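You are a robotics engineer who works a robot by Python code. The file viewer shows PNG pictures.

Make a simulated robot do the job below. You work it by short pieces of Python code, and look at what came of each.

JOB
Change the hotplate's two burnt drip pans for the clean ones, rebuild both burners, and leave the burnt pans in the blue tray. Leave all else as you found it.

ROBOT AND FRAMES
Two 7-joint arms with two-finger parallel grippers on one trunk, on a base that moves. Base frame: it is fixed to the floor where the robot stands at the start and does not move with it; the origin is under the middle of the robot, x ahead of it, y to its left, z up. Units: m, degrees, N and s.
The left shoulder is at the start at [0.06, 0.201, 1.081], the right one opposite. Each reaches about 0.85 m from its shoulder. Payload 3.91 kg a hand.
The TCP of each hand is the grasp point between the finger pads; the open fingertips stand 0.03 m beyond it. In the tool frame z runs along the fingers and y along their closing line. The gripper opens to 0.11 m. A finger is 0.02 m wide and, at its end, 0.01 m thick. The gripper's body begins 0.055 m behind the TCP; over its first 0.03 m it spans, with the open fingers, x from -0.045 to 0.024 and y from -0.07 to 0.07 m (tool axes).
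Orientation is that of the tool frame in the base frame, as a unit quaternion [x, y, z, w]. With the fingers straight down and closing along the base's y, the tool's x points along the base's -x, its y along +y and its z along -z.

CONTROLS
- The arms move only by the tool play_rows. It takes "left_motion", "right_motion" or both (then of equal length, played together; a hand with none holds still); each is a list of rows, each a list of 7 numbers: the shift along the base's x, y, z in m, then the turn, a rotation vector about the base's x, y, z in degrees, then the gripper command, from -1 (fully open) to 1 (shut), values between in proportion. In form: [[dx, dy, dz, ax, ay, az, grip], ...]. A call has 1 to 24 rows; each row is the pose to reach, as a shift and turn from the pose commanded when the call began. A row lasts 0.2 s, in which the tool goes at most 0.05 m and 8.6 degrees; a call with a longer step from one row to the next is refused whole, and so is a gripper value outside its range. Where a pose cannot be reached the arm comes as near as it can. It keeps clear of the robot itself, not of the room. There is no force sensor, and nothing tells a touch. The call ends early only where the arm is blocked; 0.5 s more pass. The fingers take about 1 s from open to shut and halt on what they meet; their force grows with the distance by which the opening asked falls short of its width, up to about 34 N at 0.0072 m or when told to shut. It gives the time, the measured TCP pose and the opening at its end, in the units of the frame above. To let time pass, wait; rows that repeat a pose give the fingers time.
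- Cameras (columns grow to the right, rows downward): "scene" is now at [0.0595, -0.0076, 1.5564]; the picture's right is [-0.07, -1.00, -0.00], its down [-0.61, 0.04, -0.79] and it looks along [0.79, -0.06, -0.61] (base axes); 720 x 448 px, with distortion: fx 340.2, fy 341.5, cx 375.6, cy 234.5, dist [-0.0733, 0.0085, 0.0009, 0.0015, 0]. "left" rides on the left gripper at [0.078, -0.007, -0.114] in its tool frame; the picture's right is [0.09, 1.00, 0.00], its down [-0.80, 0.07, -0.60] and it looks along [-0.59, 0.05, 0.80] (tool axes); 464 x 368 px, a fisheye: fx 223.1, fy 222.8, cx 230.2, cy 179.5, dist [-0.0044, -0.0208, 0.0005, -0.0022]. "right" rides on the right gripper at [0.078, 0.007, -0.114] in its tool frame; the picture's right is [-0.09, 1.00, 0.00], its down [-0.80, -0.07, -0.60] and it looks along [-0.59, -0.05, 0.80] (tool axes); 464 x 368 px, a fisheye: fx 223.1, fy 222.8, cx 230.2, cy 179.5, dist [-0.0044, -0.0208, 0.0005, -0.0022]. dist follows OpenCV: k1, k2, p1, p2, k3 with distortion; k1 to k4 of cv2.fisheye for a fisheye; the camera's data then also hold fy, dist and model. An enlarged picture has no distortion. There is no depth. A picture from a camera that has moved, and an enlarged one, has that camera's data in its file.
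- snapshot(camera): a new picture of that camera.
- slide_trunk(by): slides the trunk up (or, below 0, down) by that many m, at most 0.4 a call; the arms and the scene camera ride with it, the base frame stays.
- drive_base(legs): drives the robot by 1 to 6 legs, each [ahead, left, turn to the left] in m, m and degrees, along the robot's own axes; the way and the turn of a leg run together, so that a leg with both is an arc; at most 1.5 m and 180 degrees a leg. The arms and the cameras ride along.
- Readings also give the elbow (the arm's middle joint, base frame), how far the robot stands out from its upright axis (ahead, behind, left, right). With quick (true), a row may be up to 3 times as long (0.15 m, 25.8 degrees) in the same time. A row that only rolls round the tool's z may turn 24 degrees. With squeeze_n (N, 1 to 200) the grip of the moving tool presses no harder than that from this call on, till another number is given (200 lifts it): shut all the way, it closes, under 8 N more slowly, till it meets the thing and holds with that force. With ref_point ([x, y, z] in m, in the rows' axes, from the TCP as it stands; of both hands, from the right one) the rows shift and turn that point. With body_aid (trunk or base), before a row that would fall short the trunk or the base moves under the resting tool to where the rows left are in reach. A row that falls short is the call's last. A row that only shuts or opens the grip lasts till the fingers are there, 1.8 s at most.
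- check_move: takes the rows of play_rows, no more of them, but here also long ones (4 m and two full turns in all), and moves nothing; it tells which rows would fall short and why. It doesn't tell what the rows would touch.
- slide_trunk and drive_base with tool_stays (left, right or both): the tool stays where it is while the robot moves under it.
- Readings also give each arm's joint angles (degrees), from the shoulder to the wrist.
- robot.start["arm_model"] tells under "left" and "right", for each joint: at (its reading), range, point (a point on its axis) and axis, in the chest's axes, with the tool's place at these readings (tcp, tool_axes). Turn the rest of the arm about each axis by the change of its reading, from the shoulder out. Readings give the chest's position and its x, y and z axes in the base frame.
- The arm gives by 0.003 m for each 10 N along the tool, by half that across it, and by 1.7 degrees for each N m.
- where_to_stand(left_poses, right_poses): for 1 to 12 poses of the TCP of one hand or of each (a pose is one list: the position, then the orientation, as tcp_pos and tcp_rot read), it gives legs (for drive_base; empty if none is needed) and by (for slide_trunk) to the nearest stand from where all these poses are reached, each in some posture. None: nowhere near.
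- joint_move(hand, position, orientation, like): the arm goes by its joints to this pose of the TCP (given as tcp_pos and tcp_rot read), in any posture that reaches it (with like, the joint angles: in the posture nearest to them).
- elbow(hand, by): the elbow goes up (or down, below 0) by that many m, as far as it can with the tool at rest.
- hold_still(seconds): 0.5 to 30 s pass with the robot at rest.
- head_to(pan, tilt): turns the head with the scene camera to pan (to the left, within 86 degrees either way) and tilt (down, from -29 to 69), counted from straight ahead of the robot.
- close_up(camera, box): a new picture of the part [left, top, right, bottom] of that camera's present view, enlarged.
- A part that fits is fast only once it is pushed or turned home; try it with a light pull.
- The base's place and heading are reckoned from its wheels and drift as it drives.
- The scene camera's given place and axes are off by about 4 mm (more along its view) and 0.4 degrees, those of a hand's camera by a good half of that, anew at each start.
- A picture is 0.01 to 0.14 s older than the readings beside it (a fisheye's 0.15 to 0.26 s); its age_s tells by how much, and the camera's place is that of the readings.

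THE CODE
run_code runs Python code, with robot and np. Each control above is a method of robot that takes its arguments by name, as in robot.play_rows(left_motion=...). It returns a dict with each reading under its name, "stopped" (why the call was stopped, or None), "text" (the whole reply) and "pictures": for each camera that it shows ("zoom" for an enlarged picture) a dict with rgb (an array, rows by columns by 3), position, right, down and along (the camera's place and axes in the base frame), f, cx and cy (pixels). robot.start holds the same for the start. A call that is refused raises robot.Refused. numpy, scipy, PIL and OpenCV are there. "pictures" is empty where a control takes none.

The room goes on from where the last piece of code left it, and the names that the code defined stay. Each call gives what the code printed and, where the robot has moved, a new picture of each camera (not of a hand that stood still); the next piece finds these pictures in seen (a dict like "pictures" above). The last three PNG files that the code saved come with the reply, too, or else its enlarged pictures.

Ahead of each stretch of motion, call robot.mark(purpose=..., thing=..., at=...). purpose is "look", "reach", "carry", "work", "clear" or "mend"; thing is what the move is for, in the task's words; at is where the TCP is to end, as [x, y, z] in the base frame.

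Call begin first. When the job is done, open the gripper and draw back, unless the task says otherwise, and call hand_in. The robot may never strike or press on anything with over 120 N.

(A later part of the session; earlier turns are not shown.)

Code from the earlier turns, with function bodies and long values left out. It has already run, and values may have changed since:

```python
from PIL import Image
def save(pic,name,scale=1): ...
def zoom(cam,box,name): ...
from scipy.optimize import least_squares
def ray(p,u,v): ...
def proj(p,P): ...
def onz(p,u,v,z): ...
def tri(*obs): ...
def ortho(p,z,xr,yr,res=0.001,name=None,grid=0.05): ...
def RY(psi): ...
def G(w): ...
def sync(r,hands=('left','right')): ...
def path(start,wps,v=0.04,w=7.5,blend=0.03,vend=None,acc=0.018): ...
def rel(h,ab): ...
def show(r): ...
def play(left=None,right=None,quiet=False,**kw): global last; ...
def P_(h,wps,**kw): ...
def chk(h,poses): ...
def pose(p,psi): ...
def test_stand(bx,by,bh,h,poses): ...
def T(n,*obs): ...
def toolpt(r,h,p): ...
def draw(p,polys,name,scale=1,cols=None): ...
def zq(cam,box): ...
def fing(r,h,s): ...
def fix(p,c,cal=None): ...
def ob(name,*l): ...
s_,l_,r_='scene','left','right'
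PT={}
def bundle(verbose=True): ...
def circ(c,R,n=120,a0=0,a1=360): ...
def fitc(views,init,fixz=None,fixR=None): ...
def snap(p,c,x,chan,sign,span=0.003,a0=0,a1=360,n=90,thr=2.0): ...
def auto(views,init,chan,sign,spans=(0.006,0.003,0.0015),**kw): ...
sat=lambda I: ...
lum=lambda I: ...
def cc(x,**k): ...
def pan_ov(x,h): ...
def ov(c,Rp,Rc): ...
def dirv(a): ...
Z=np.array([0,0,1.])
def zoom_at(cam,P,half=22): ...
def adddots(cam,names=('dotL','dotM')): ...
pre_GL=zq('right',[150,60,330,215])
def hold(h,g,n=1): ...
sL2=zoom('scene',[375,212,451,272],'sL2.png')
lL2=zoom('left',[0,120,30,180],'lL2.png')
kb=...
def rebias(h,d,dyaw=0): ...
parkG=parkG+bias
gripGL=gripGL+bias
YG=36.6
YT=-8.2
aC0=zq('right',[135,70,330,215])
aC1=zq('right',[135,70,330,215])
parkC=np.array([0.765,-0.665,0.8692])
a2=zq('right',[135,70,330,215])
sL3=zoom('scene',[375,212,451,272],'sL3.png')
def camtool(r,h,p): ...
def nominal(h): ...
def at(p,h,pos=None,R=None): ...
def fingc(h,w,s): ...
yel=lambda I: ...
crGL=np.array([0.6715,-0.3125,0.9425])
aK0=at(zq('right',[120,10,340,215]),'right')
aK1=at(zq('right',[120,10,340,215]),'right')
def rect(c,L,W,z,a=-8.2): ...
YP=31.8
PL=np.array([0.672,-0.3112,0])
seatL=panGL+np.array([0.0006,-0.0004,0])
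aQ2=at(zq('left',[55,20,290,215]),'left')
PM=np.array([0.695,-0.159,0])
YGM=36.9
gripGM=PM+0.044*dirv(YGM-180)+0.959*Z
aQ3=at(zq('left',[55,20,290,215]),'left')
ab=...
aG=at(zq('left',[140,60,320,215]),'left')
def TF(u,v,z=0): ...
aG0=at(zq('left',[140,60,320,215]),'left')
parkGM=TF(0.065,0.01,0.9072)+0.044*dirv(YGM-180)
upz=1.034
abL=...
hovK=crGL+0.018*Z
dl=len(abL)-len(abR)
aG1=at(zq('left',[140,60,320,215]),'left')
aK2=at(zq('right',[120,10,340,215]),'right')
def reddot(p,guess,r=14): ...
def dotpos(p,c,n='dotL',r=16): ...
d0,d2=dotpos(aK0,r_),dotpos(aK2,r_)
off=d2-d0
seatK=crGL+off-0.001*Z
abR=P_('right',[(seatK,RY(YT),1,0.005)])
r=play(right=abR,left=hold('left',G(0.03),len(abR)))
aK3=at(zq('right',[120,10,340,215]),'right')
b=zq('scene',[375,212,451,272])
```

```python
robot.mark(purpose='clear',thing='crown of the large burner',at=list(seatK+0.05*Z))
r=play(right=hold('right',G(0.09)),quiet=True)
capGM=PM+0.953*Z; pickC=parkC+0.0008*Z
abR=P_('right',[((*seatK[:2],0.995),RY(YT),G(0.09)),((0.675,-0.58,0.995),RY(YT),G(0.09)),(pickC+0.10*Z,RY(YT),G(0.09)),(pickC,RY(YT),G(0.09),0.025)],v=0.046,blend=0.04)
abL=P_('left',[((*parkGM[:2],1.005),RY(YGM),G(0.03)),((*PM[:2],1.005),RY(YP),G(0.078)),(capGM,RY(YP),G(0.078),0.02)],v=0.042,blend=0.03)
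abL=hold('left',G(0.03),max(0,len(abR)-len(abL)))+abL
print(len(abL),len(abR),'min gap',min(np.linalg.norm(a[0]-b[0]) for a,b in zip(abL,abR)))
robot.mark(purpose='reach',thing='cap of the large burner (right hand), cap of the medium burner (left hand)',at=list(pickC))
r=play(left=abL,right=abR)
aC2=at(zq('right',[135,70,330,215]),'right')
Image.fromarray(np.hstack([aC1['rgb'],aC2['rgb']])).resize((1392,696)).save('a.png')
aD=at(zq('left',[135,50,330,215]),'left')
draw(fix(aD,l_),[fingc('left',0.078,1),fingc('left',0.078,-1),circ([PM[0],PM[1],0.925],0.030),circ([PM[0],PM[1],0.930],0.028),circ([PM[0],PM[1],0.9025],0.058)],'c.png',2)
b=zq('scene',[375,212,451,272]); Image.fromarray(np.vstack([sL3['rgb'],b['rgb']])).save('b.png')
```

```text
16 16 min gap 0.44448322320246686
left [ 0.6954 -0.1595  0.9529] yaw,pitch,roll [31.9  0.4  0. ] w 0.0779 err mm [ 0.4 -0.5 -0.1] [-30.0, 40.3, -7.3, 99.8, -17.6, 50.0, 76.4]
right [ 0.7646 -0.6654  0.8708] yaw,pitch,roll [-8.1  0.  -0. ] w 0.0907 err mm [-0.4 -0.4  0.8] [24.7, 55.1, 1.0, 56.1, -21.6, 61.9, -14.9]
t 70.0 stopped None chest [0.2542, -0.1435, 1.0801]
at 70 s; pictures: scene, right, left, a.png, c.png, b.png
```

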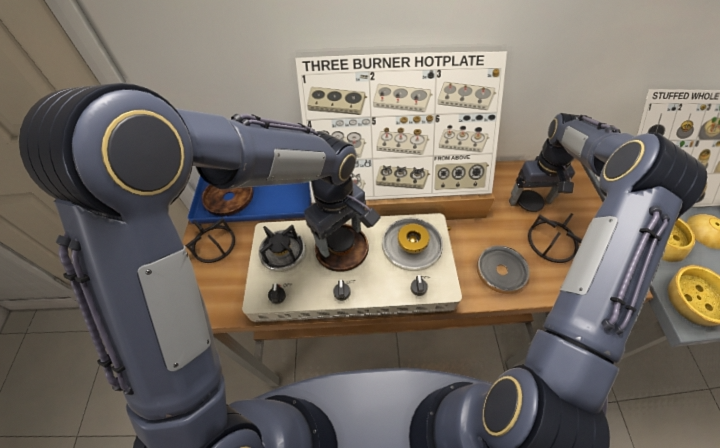

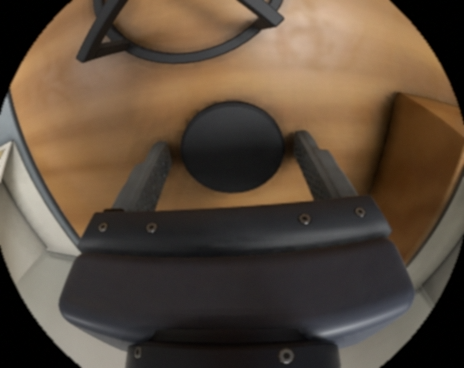

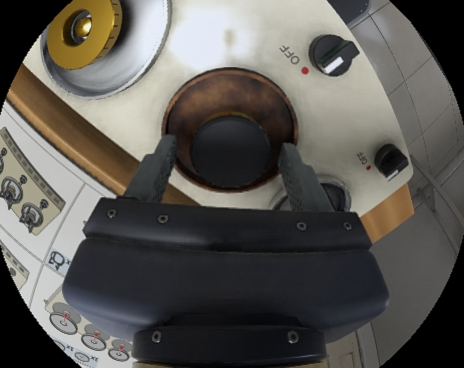

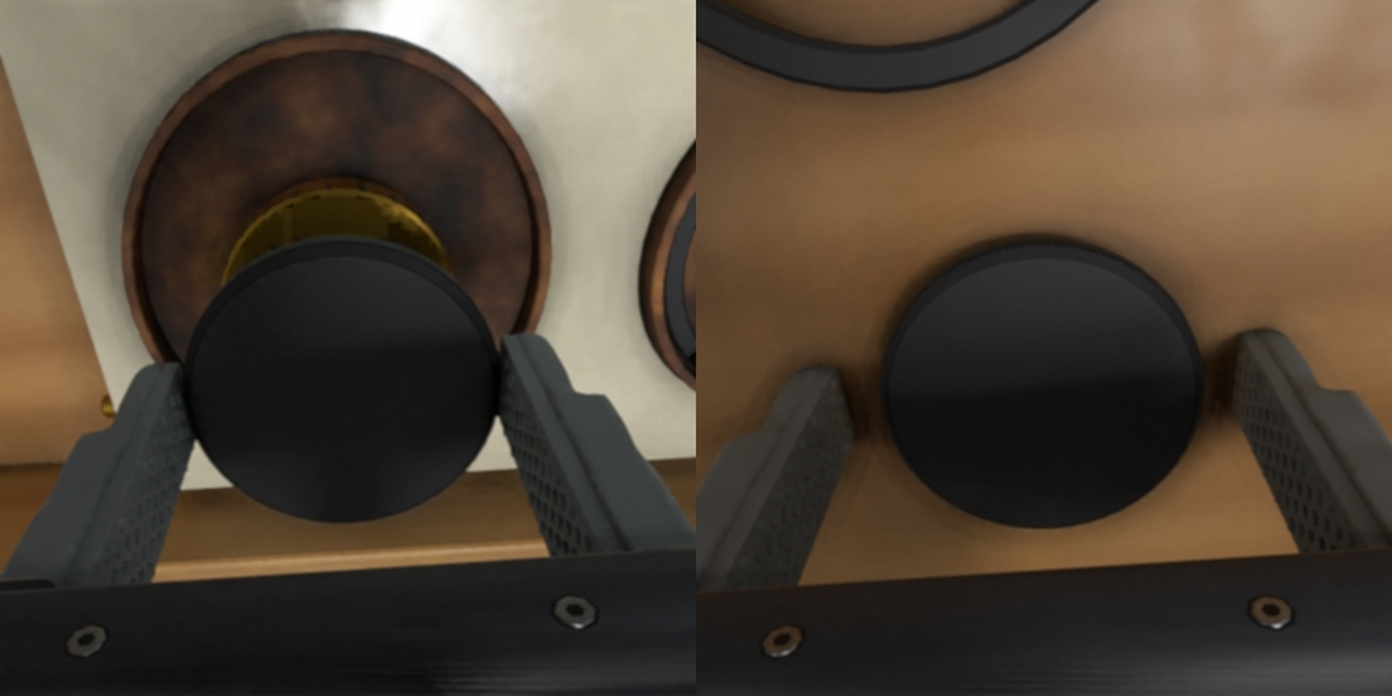

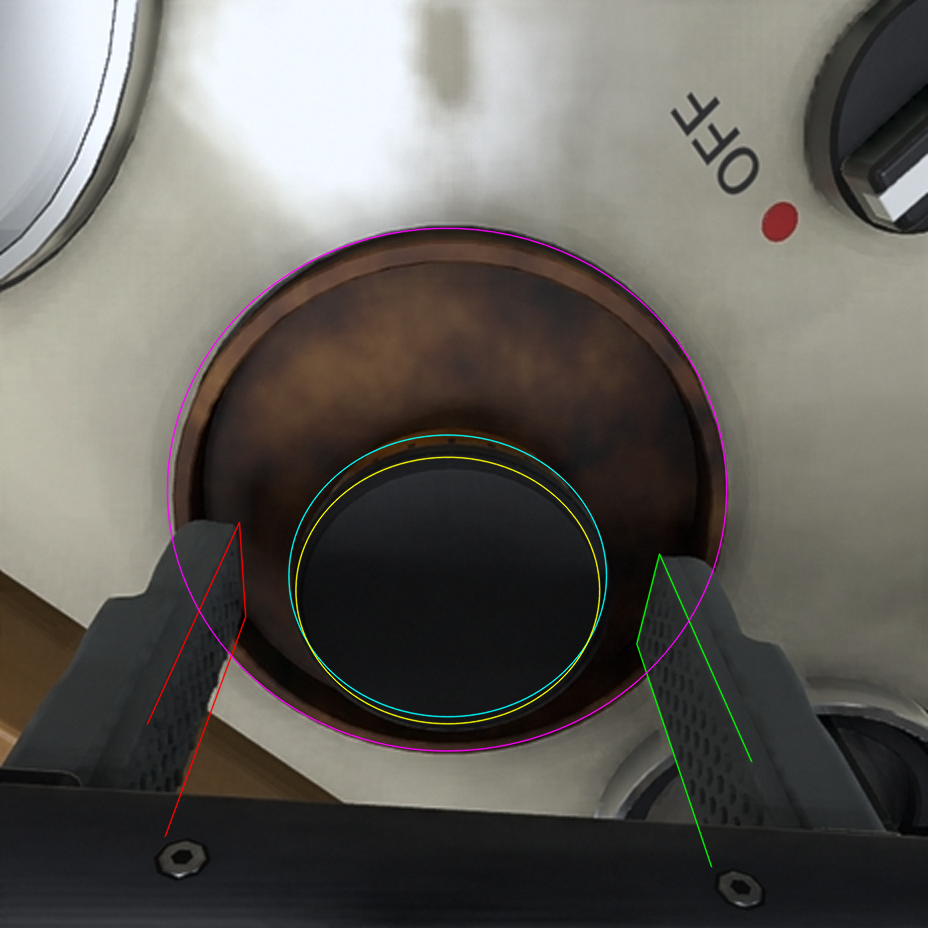

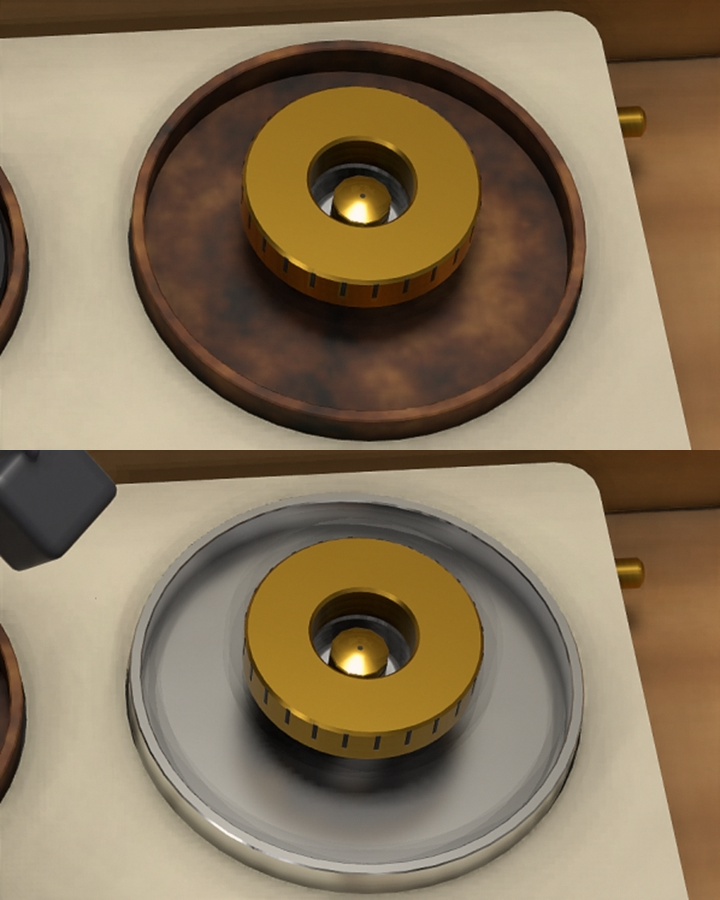

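```python
capGM=capGM+0.0012*dirv(YP)+0.0004*dirv(YP+90)
robot.mark(purpose='reach',thing='cap of the large burner (right hand), cap of the medium burner (left hand)',at=list(pickC))
r=play(left=[(capGM,RY(YP),1)]*7,right=hold('right',1,7),squeeze_n=16)
aD0=at(zq('left',[135,50,330,215]),'left'); aC3=at(zq('right',[135,70,330,215]),'right')
def intool(p,h,R,zt,chan,sign,arc=(0,360),x0=(0,0),fixz=True,spans=(0.004,0.002)):
    q=at(p,h,np.zeros(3),RY(0))
    return auto([(q,h,*arc)],[x0[0],x0[1],zt,R],chan,sign,spans=spans,**({'fixz':zt} if fixz else {'fixR':R}))
print('crown in hand'); k3=intool(aK3,r_,0.034,-0.0175,yel,-1,(-100,100)); k0=intool(aK0,r_,0.034,-0.0175,yel,-1,(-100,100))
print('cap first grip'); c1=intool(aC1,r_,0.036,-0.0245,lum,1,(-70,70)); c1=intool(a2,r_,0.036,-0.0245,sat,1)
print('cap now'); c3=intool(aC3,r_,0.036,-0.0245,sat,1); intool(aC3,r_,0.036,-0.0245,sat,1,fixz=False);intool(a2,r_,0.036,-0.0245,sat,1,fixz=False)
Image.fromarray(np.hstack([aC1['rgb'],aC3['rgb']])).resize((1392,696)).save('a.png'); save(aD0,'c.png',1.5)
```

```text
left [ 0.6956 -0.1579  0.9541] yaw,pitch,roll [31.9  0.1  0.3] w 0.0596 err mm [-0.2  0.1  1.1] [-30.1, 40.4, -7.4, 99.7, -17.8, 50.1, 76.5]
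right [ 0.765  -0.6654  0.8708] yaw,pitch,roll [-8.1  0.  -0. ] w 0.0714 err mm [ 0.  -0.4  0.8] [24.7, 55.2, 0.9, 55.9, -21.6, 62.1, -14.8]
t 71.9 stopped None chest [0.254, -0.1435, 1.0802]
crown in hand
[ 0.0005 -0.0003 -0.0175  0.0331] med mm 0.09 [90]
[ 0.0005 -0.0003 -0.0175  0.0331] med mm 0.10 [90]
cap first grip
[ 0.0002 -0.0002 -0.0245  0.0357] med mm 0.06 [90]
[-0.     -0.0004 -0.0245  0.0354] med mm 0.12 [90]
cap now
[ 0.0008 -0.0005 -0.0245  0.0361] med mm 0.09 [90]
[ 0.0006 -0.0005 -0.0241  0.036 ] med mm 0.09 [90]
[ 0.0012 -0.0005 -0.0268  0.036 ] med mm 0.12 [90]
at 72 s; pictures: scene, right, left, a.png, c.png
```

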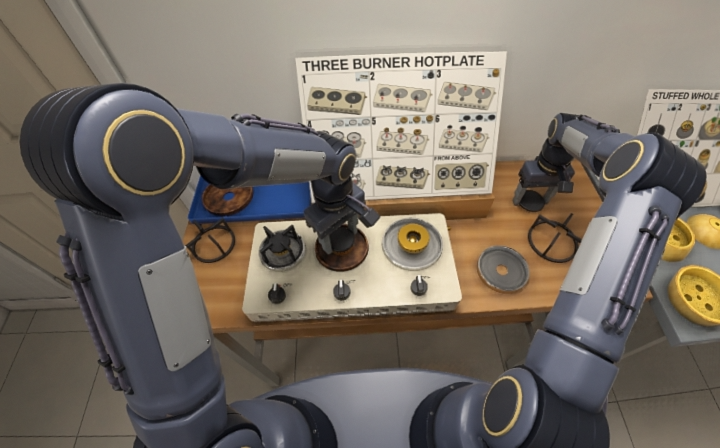

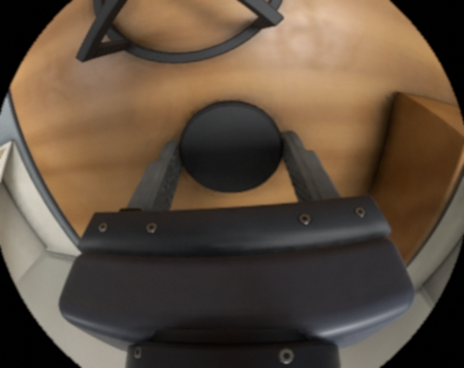

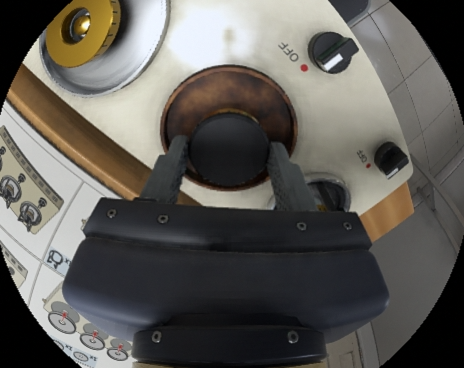

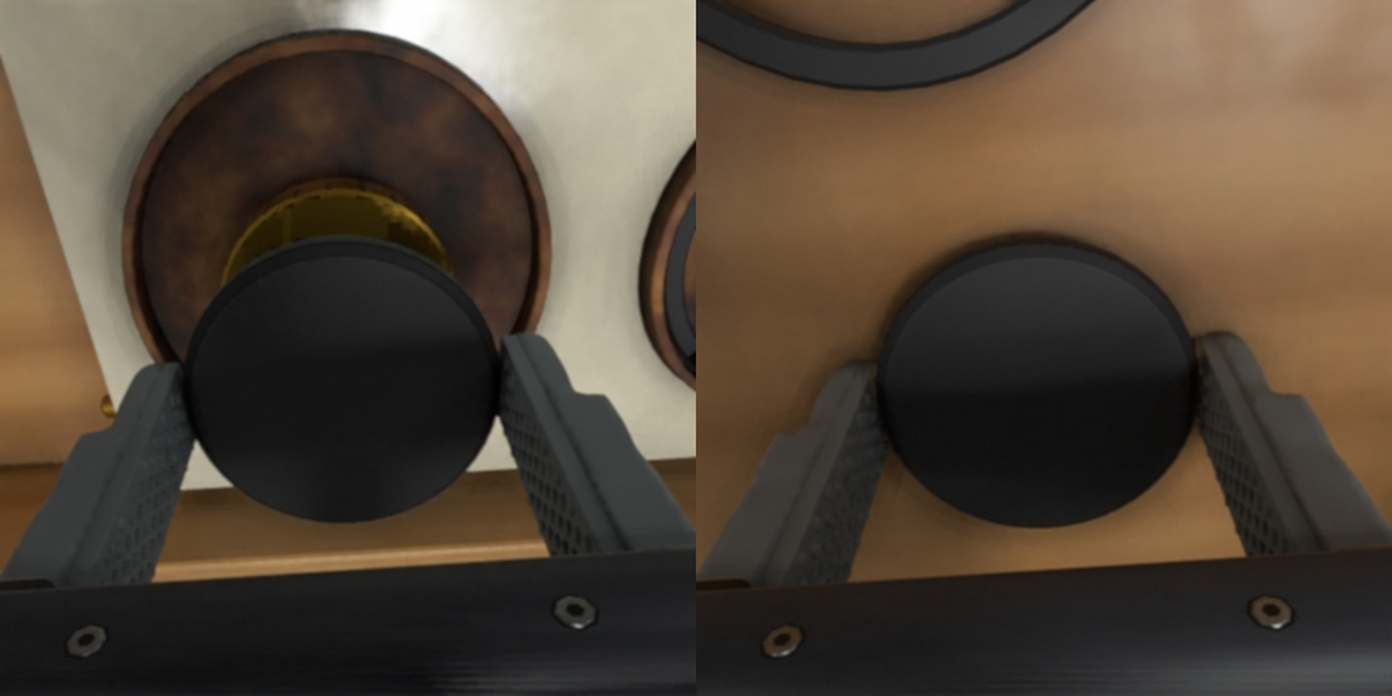

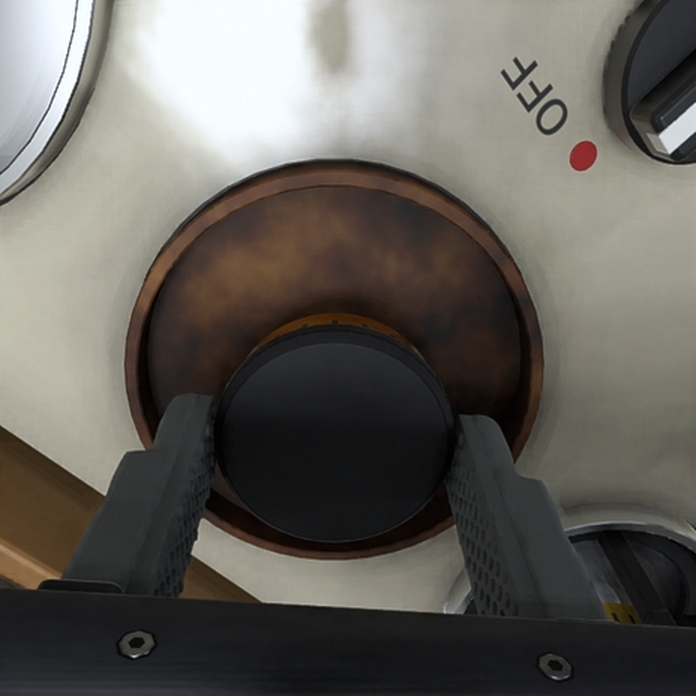

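```python
parkCM=TF(-0.085,0.04,0.8712)
seatC=np.array([0.6715,-0.3125,0.952]); hovC=seatC+0.012*Z
abL=P_('left',[(capGM+0.015*Z,RY(YP),1,0.015),((*capGM[:2],1.008),RY(YP),1,0.03),((*parkCM[:2],1.005),RY(YP),1),(parkCM+0.012*Z,RY(YP),1,0.03),(parkCM,RY(YP),1,0.006)],v=0.046,blend=0.035)
abR=P_('right',[(pickC+0.10*Z,RY(YT),1),((0.675,-0.58,1.0),RY(YT),1),((*seatC[:2],1.0),RY(YT),1),(hovC,RY(YT),1,0.015)],v=0.046,blend=0.04)
abR=hold('right',1,max(0,len(abL)-len(abR)))+abR
print(len(abL),len(abR),'min gap',min(np.linalg.norm(a[0]-b[0]) for a,b in zip(abL,abR)))
r=robot.check_move(left_motion=rel('left',abL),right_motion=rel('right',abR)); print(r['text'])
robot.mark(purpose='carry',thing='cap of the large burner (right hand), cap of the medium burner (left hand)',at=list(seatC))
r=play(left=abL,right=abR)
aC4=at(zq('right',[120,10,340,215]),'right'); aD1=at(zq('left',[135,50,330,215]),'left')
print('dot',dotpos(aC4,r_),'at crown seating',dotpos(aK3,r_),seatK)
draw(fix(aC4,r_),[circ([seatK[0]+0.0005,seatK[1]-0.0003,0.912],0.034),circ([seatK[0]+0.0005,seatK[1]-0.0003,0.924],0.034)],'a.png',2)
Image.fromarray(np.hstack([aD0['rgb'],aD1['rgb']])).resize((1392,696)).save('c.png')
b=zq('scene',[375,200,451,272]); sM3=zq('scene',[305,214,381,274]); Image.fromarray(np.vstack([b['rgb'],sM3['rgb']])).save('b.png')
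```

```text
18 18 min gap 0.5167553115255511
every row is in reach
left [0.6586 0.1962 0.873 ] yaw,pitch,roll [31.7  0.3  0. ] w 0.059 err mm [-1.   0.5  1.8] [12.7, 27.9, -22.6, 114.6, -13.8, 29.5, 19.3]
right [ 0.6711 -0.3113  0.9628] yaw,pitch,roll [-8.1  0.1  0. ] w 0.0713 err mm [-0.4  1.2 -1.2] [-12.5, 33.4, 5.6, 104.7, -28.7, 51.9, 37.5]
t 75.9 stopped None chest [0.2529, -0.141, 1.0815]
dot [ 0.5891 -0.3002  0.894 ] at crown seating [ 0.5886 -0.3002  0.894 ] [ 0.671  -0.3127  0.9415]
at 76 s; pictures: scene, right, left, a.png, c.png, b.png
```

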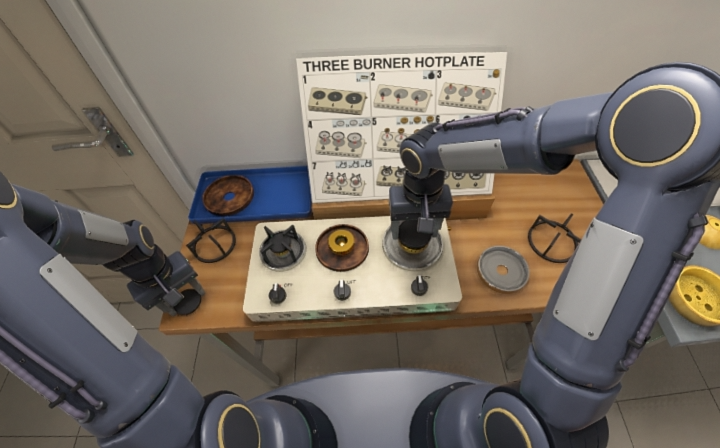

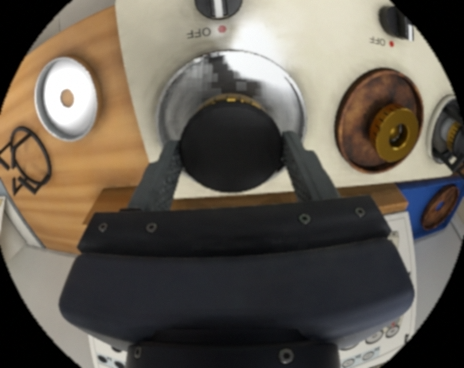

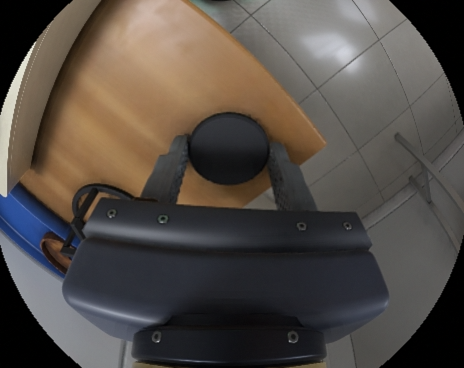

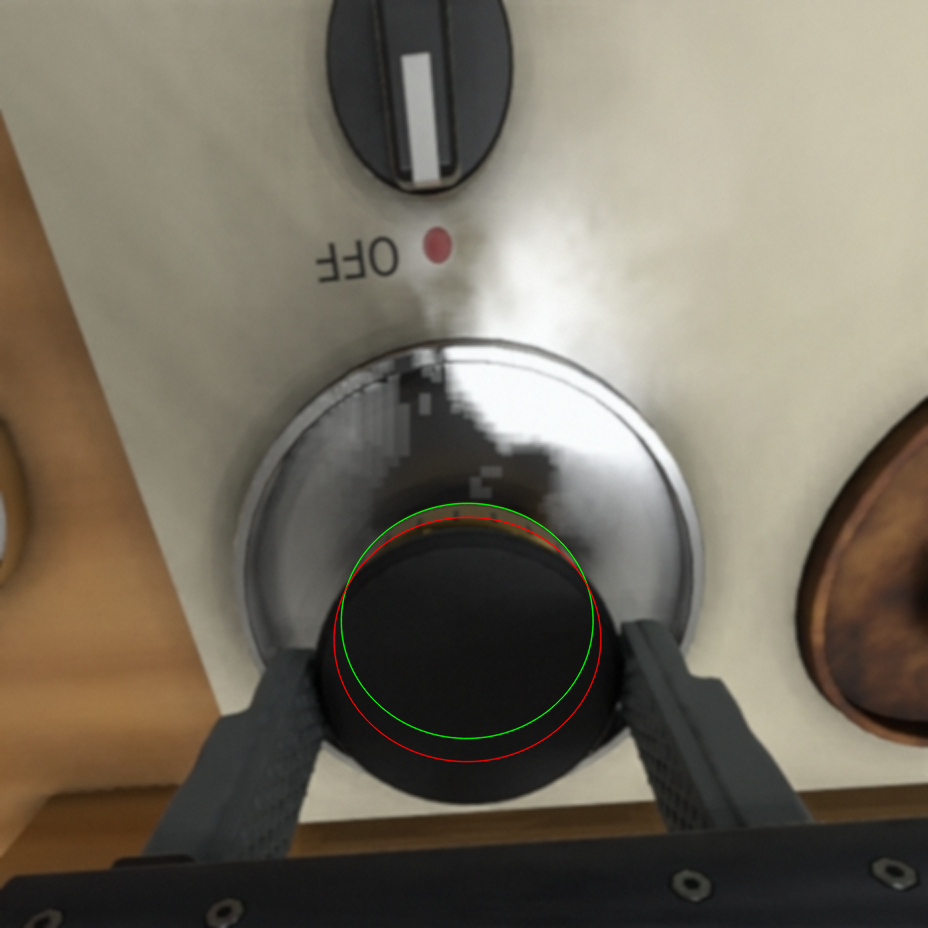

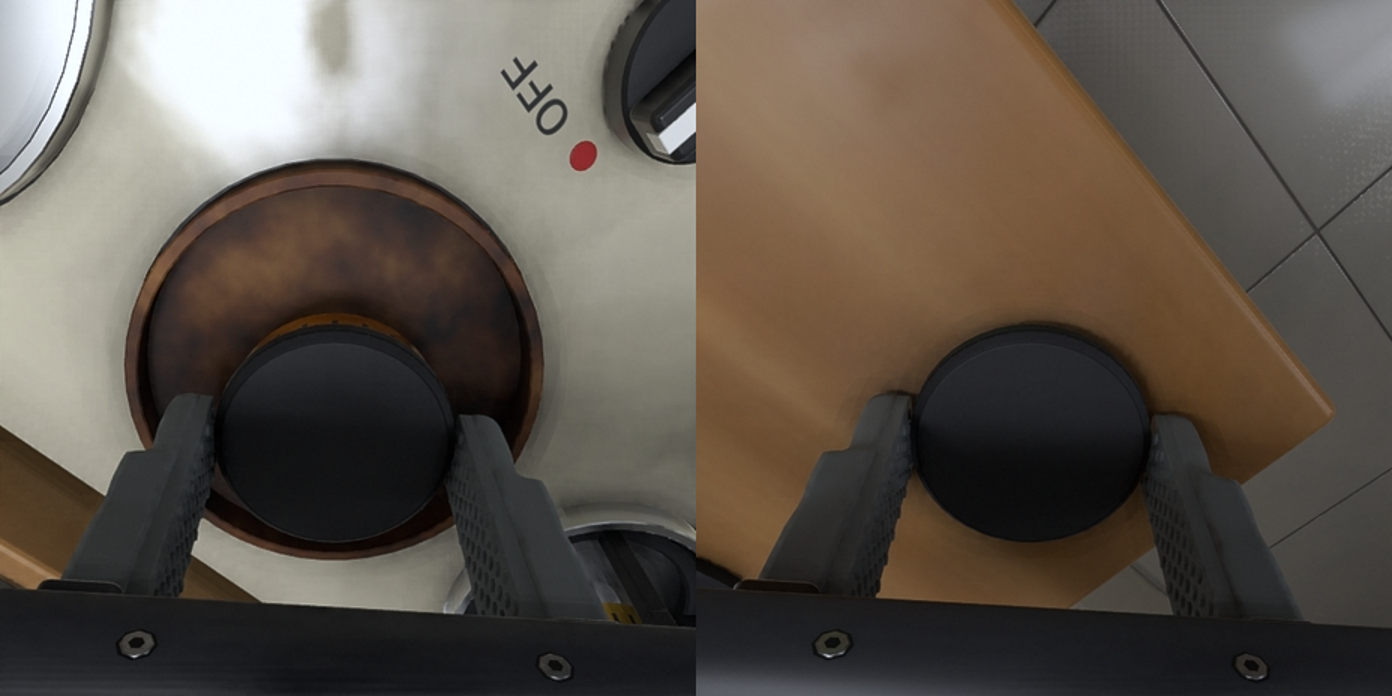

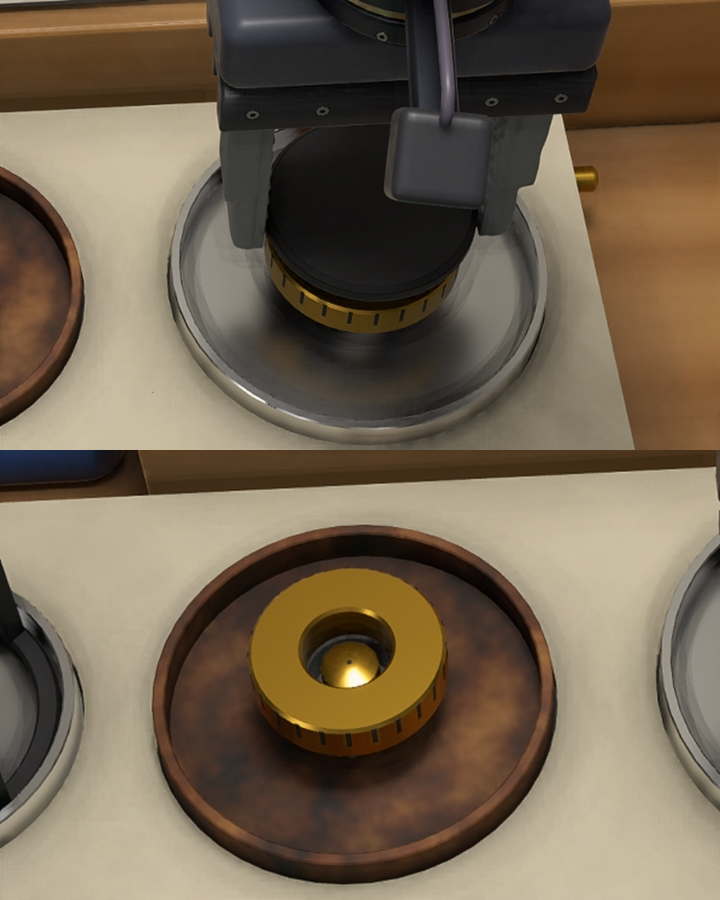

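```python
seatC=seatC+np.array([0.0005,0,-0.0005])
abR=P_('right',[(seatC,RY(YT),1,0.004)])
robot.mark(purpose='carry',thing='cap of the large burner',at=list(seatC))
r=play(right=abR,left=hold('left',G(0.076),len(abR)))
aC5=at(zq('right',[135,70,330,215]),'right'); aD2=at(zq('left',[135,50,330,215]),'left')
Image.fromarray(np.hstack([aC0['rgb'],aC5['rgb']])).resize((1392,696)).save('a.png')
Image.fromarray(np.hstack([aD1['rgb'],aD2['rgb']])).resize((1392,696)).save('c.png')
b=zq('scene',[375,212,451,272]); Image.fromarray(np.vstack([sL2['rgb'],b['rgb']])).save('b.png')
```

```text
left [0.6586 0.1966 0.8712] yaw,pitch,roll [31.8 -0.1 -0.1] w 0.0761 err mm [-1.   0.9  0. ] [12.9, 27.9, -22.4, 114.9, -13.6, 28.7, 19.1]
right [ 0.6718 -0.3128  0.9506] yaw,pitch,roll [-8.1  0.1  0. ] w 0.0713 err mm [-0.2 -0.3 -0.9] [-12.3, 34.6, 5.0, 105.3, -29.3, 50.0, 37.9]
t 77.8 stopped None chest [0.2537, -0.1412, 1.0821]
at 78 s; pictures: scene, right, left, a.png, c.png, b.png
```

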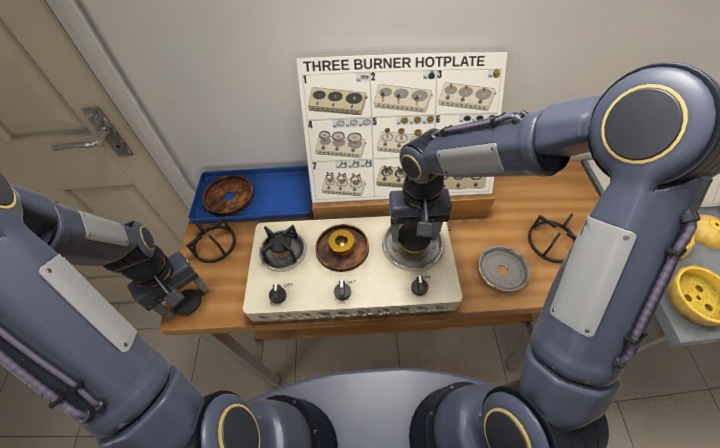

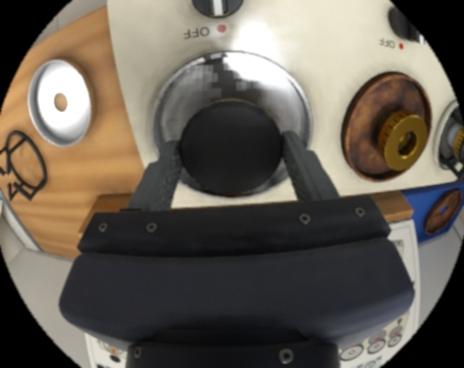

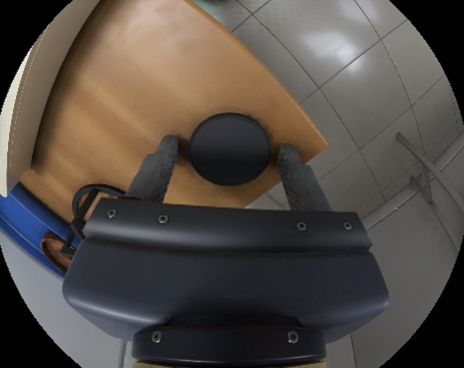

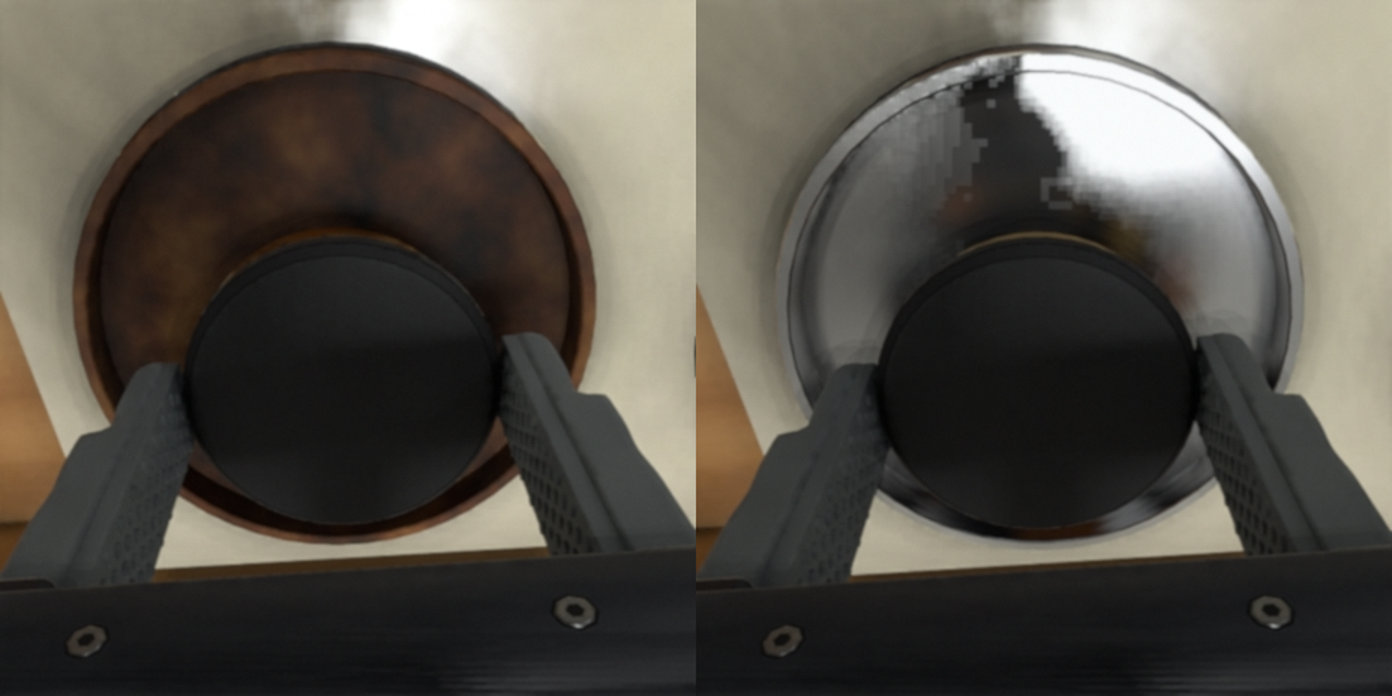

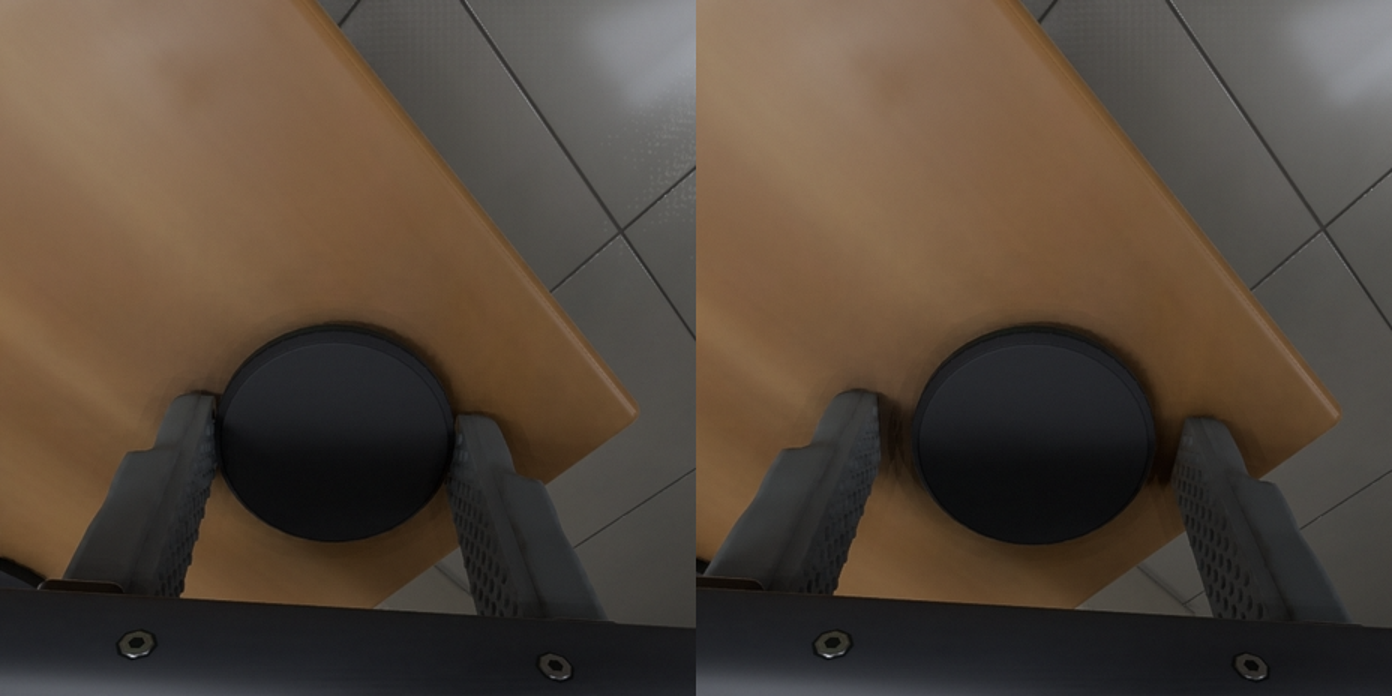

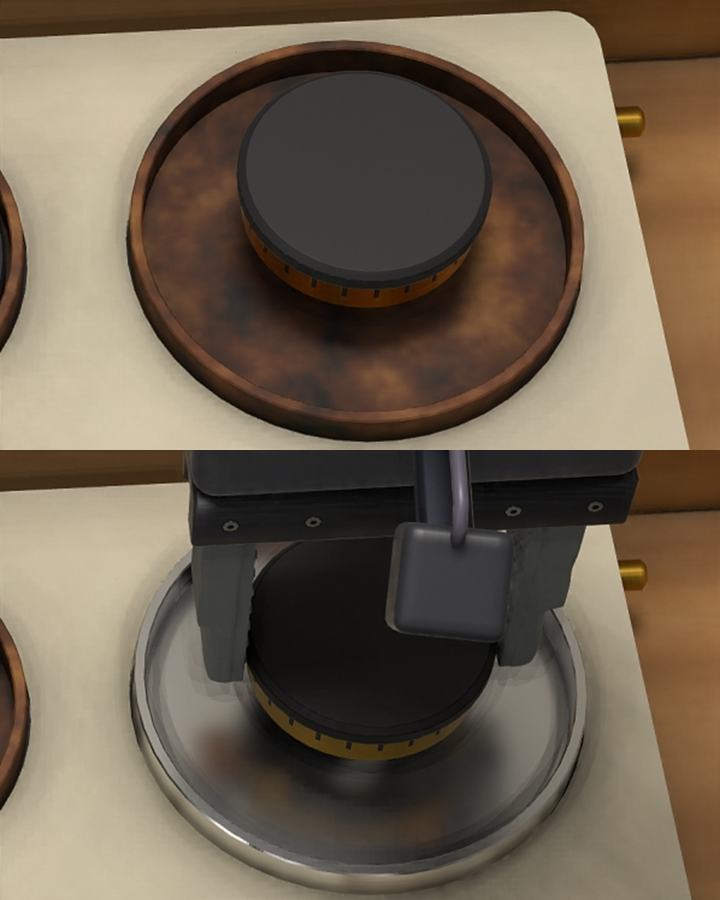

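```python
robot.mark(purpose='clear',thing='cap of the large burner',at=list(seatC+0.045*Z))
r=play(right=hold('right',G(0.088)),quiet=True)
crGM=np.r_[capGM[:2],0.942]
abR=P_('right',[((*seatC[:2],1.0),RY(YT),G(0.088)),((0.655,-0.42,1.0),RY(4),G(0.034)),(parkG+0.085*Z,RY(YG),G(0.034)),(parkG,RY(YG),G(0.034),0.025)],v=0.046,blend=0.04)
abL=P_('left',[((*parkCM[:2],1.003),RY(YP),G(0.076)),((*crGM[:2],1.003),RY(YP),G(0.076)),(crGM,RY(YP),G(0.076),0.02)],v=0.046,blend=0.035)
print(len(abL),len(abR))
abL=hold('left',G(0.076),max(0,len(abR)-len(abL)))+abL
print('min gap',min(np.linalg.norm(a[0]-b[0]) for a,b in zip(abL,abR)))
robot.mark(purpose='reach',thing='grate of the large burner (right hand), crown of the medium burner (left hand)',at=list(parkG))
r=play(left=abL,right=abR)
aH=at(zq('right',[150,60,330,215]),'right')
Image.fromarray(np.hstack([pre_GL['rgb'],aH['rgb']])).resize((1392,696)).save('a.png')
aE=at(zq('left',[135,50,330,215]),'left')
xk=auto([(aE,l_,-70,130)],[*crGM[:2],0.9245,0.028],yel,-1,spans=(0.004,0.002),fixz=0.9245); print(crGM)
draw(fix(aE,l_),[fingc('left',0.076,1),fingc('left',0.076,-1),cc(xk)],'c.png',2)
b=zq('scene',[375,212,451,272]); Image.fromarray(np.vstack([sL2['rgb'],b['rgb']])).save('b.png')
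```

```text
16 15
min gap 0.5147280871300516
left [ 0.6957 -0.1579  0.9429] yaw,pitch,roll [31.8 -0.1  0.1] w 0.0761 err mm [-0.1  0.1  0.9] [-30.5, 41.6, -8.7, 100.4, -17.2, 47.7, 75.8]
right [ 0.5985 -0.6943  0.9036] yaw,pitch,roll [36.8  0.1  0.2] w 0.0354 err mm [-0.3  0.8 -0.8] [38.6, 32.0, 2.0, 88.2, -22.3, 49.7, -68.7]
t 83.3 stopped None chest [0.2541, -0.1426, 1.0828]
[ 0.6946 -0.1593  0.9245  0.0272] med mm 0.08 [90]
[ 0.6958 -0.158   0.942 ]
at 83 s; pictures: scene, right, left, a.png, c.png, b.png
```

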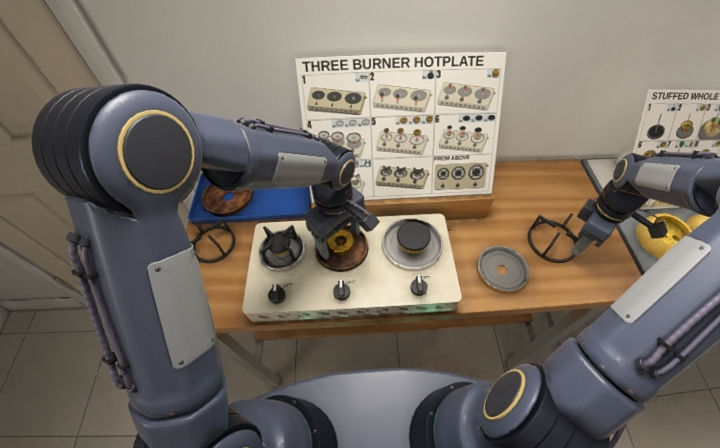

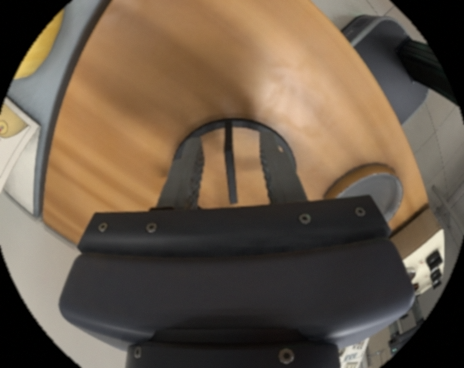

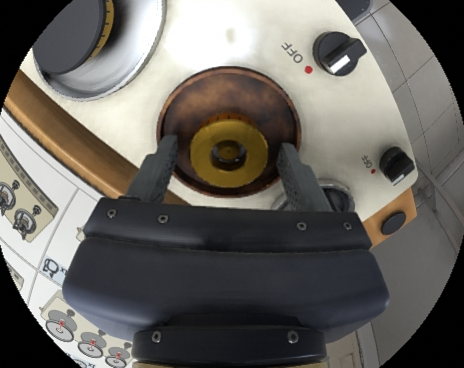

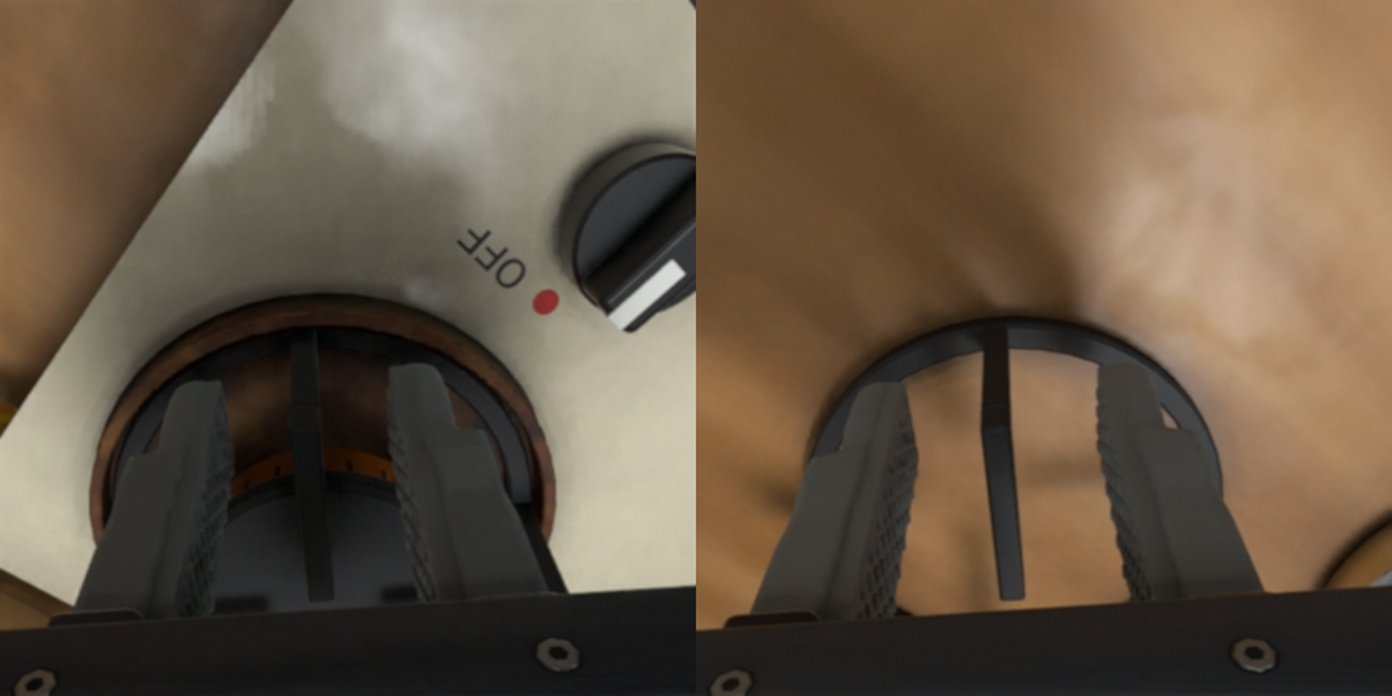

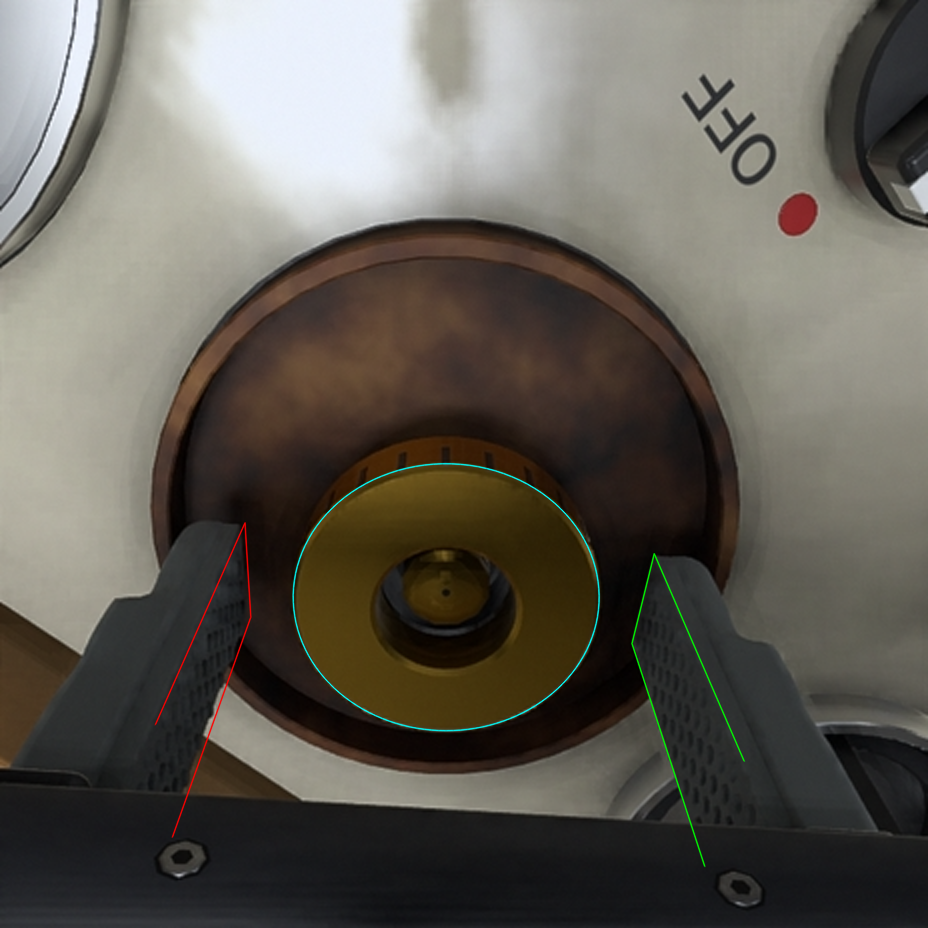

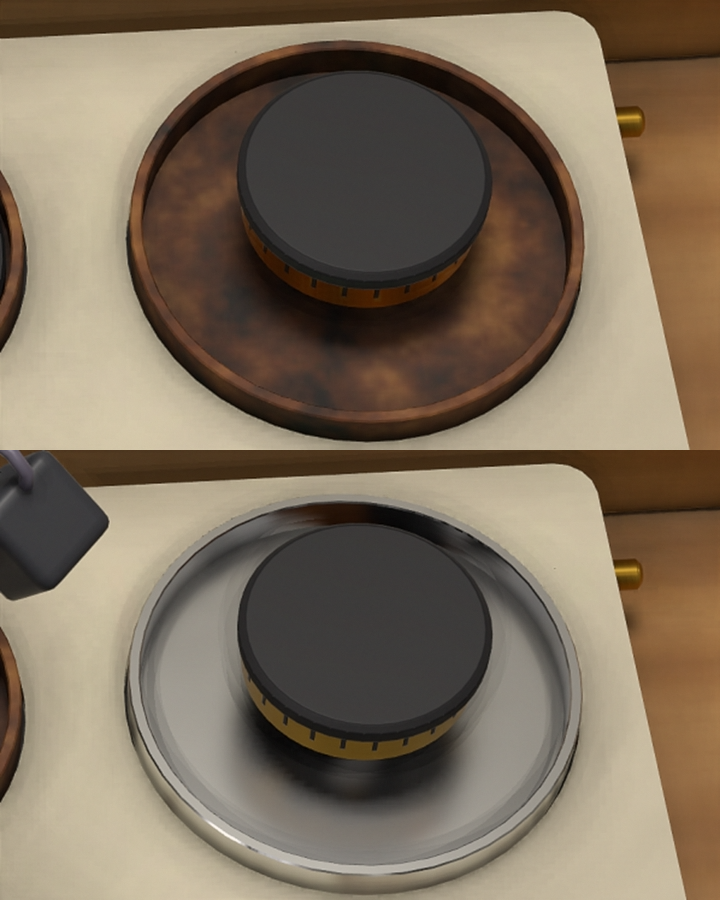

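```python
pts=np.array([(395,437),(430,431),(490,441),(560,470),(620,515),(660,565),(669,595),(655,618)])/2.2
q=fix(lL2,l_)
def resf(x): return [(np.linalg.norm((onz(q,u,v,x[0])-kb[:3])[:2])-x[1])*1000 for u,v in pts]
s=least_squares(resf,[0.891,0.02],x_scale=0.001); print('large tube foot z,R',s.x,np.round(s.fun,1))
crGM=crGM-0.0005*dirv(YP+90)-0.0005*dirv(YP)
pickG=parkG-0.001*dirv(YG+90)
robot.mark(purpose='reach',thing='grate of the large burner (right hand), crown of the medium burner (left hand)',at=list(pickG))
r=play(left=[(crGM,RY(YP),1)]*6,right=[(pickG,RY(YG),1)]*6,squeeze_n=200)
aE0=at(zq('left',[135,50,330,215]),'left'); aH0=at(zq('right',[150,60,330,215]),'right')
assert 0.05<r['left_grip_width']<0.06 and 0.004<r['right_grip_width']<0.008 and abs(s.x[0]-0.891)<0.003
parkKM=TF(-0.04,-0.035,0.8905)
abL=P_('left',[(crGM+0.02*Z,RY(YP),1,0.01),((*crGM[:2],1.022),RY(YP),1,0.03),((*parkKM[:2],1.022),RY(YP),1),(parkKM+0.012*Z,RY(YP),1,0.03),(parkKM,RY(YP),1,0.006)],v=0.046,blend=0.025)
hovG=gripGL+0.02*Z
abR=P_('right',[((*pickG[:2],1.025),RY(YG),1),((*gripGL[:2],1.025),RY(YG),1),(hovG,RY(YG),1,0.018)],v=0.046,blend=0.03)
print(len(abL),len(abR))
abR=hold('right',1,max(0,len(abL)-len(abR)))+abR
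print('min gap',min(np.linalg.norm(a[0]-b[0]) for a,b in zip(abL,abR)))
robot.mark(purpose='carry',thing='grate of the large burner (right hand), crown of the medium burner (left hand)',at=list(gripGL))
r=play(left=abL,right=abR)
aH1=at(zq('right',[150,60,330,215]),'right'); aE1=at(zq('left',[135,50,330,215]),'left')
Image.fromarray(np.hstack([aH0['rgb'],aH1['rgb']])).resize((1392,696)).save('a.png')
Image.fromarray(np.hstack([aE0['rgb'],aE1['rgb']])).resize((1392,696)).save('c.png')
b=zq('scene',[375,200,451,272]); sM4=zq('scene',[305,214,381,274]); Image.fromarray(np.vstack([b['rgb'],sM4['rgb']])).save('b.png')
print('dot now',dotpos(aH1,r_),'at first pickup',dotpos(at(pre_GL,'right',gripGL,RY(YG)),r_))
```

```text
large tube foot z,R [0.8921 0.0196] [ 0.5 -0.   0.1  0.7  0.1 -0.5 -0.5 -0.4]
left [ 0.6941 -0.1583  0.9424] yaw,pitch,roll [31.8  0.2  0.2] w 0.0544 err mm [-1.5  0.4  0.4] [-30.5, 41.8, -8.7, 100.2, -17.1, 48.0, 75.9]
right [ 0.5985 -0.6965  0.9048] yaw,pitch,roll [36.8  0.1  0.2] w 0.0059 err mm [-0.9 -0.6  0.4] [38.6, 32.1, 2.0, 88.0, -22.3, 49.7, -68.7]
t 84.7 stopped None chest [0.2539, -0.1426, 1.0828]
18 15
min gap 0.4697354180456809
left [0.6927 0.1147 0.8911] yaw,pitch,roll [31.8  0.2  0.2] w 0.0544 err mm [-0.7 -0.4  0.6] [1.4, 29.6, -18.5, 113.1, -18.7, 34.1, 37.7]
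right [ 0.6313 -0.3435  0.9775] yaw,pitch,roll [36.8  0.1 -0. ] w 0.0059 err mm [ 0.2 -1.3 -0.4] [-0.8, 25.4, 16.2, 112.7, -33.2, 53.5, -6.3]
t 89.4 stopped None chest [0.2542, -0.1413, 1.0807]
dot now [ 0.5893 -0.2992  0.894 ] at first pickup [ 0.5895 -0.2995  0.894 ]
at 89 s; pictures: scene, right, left, a.png, c.png, b.png
```

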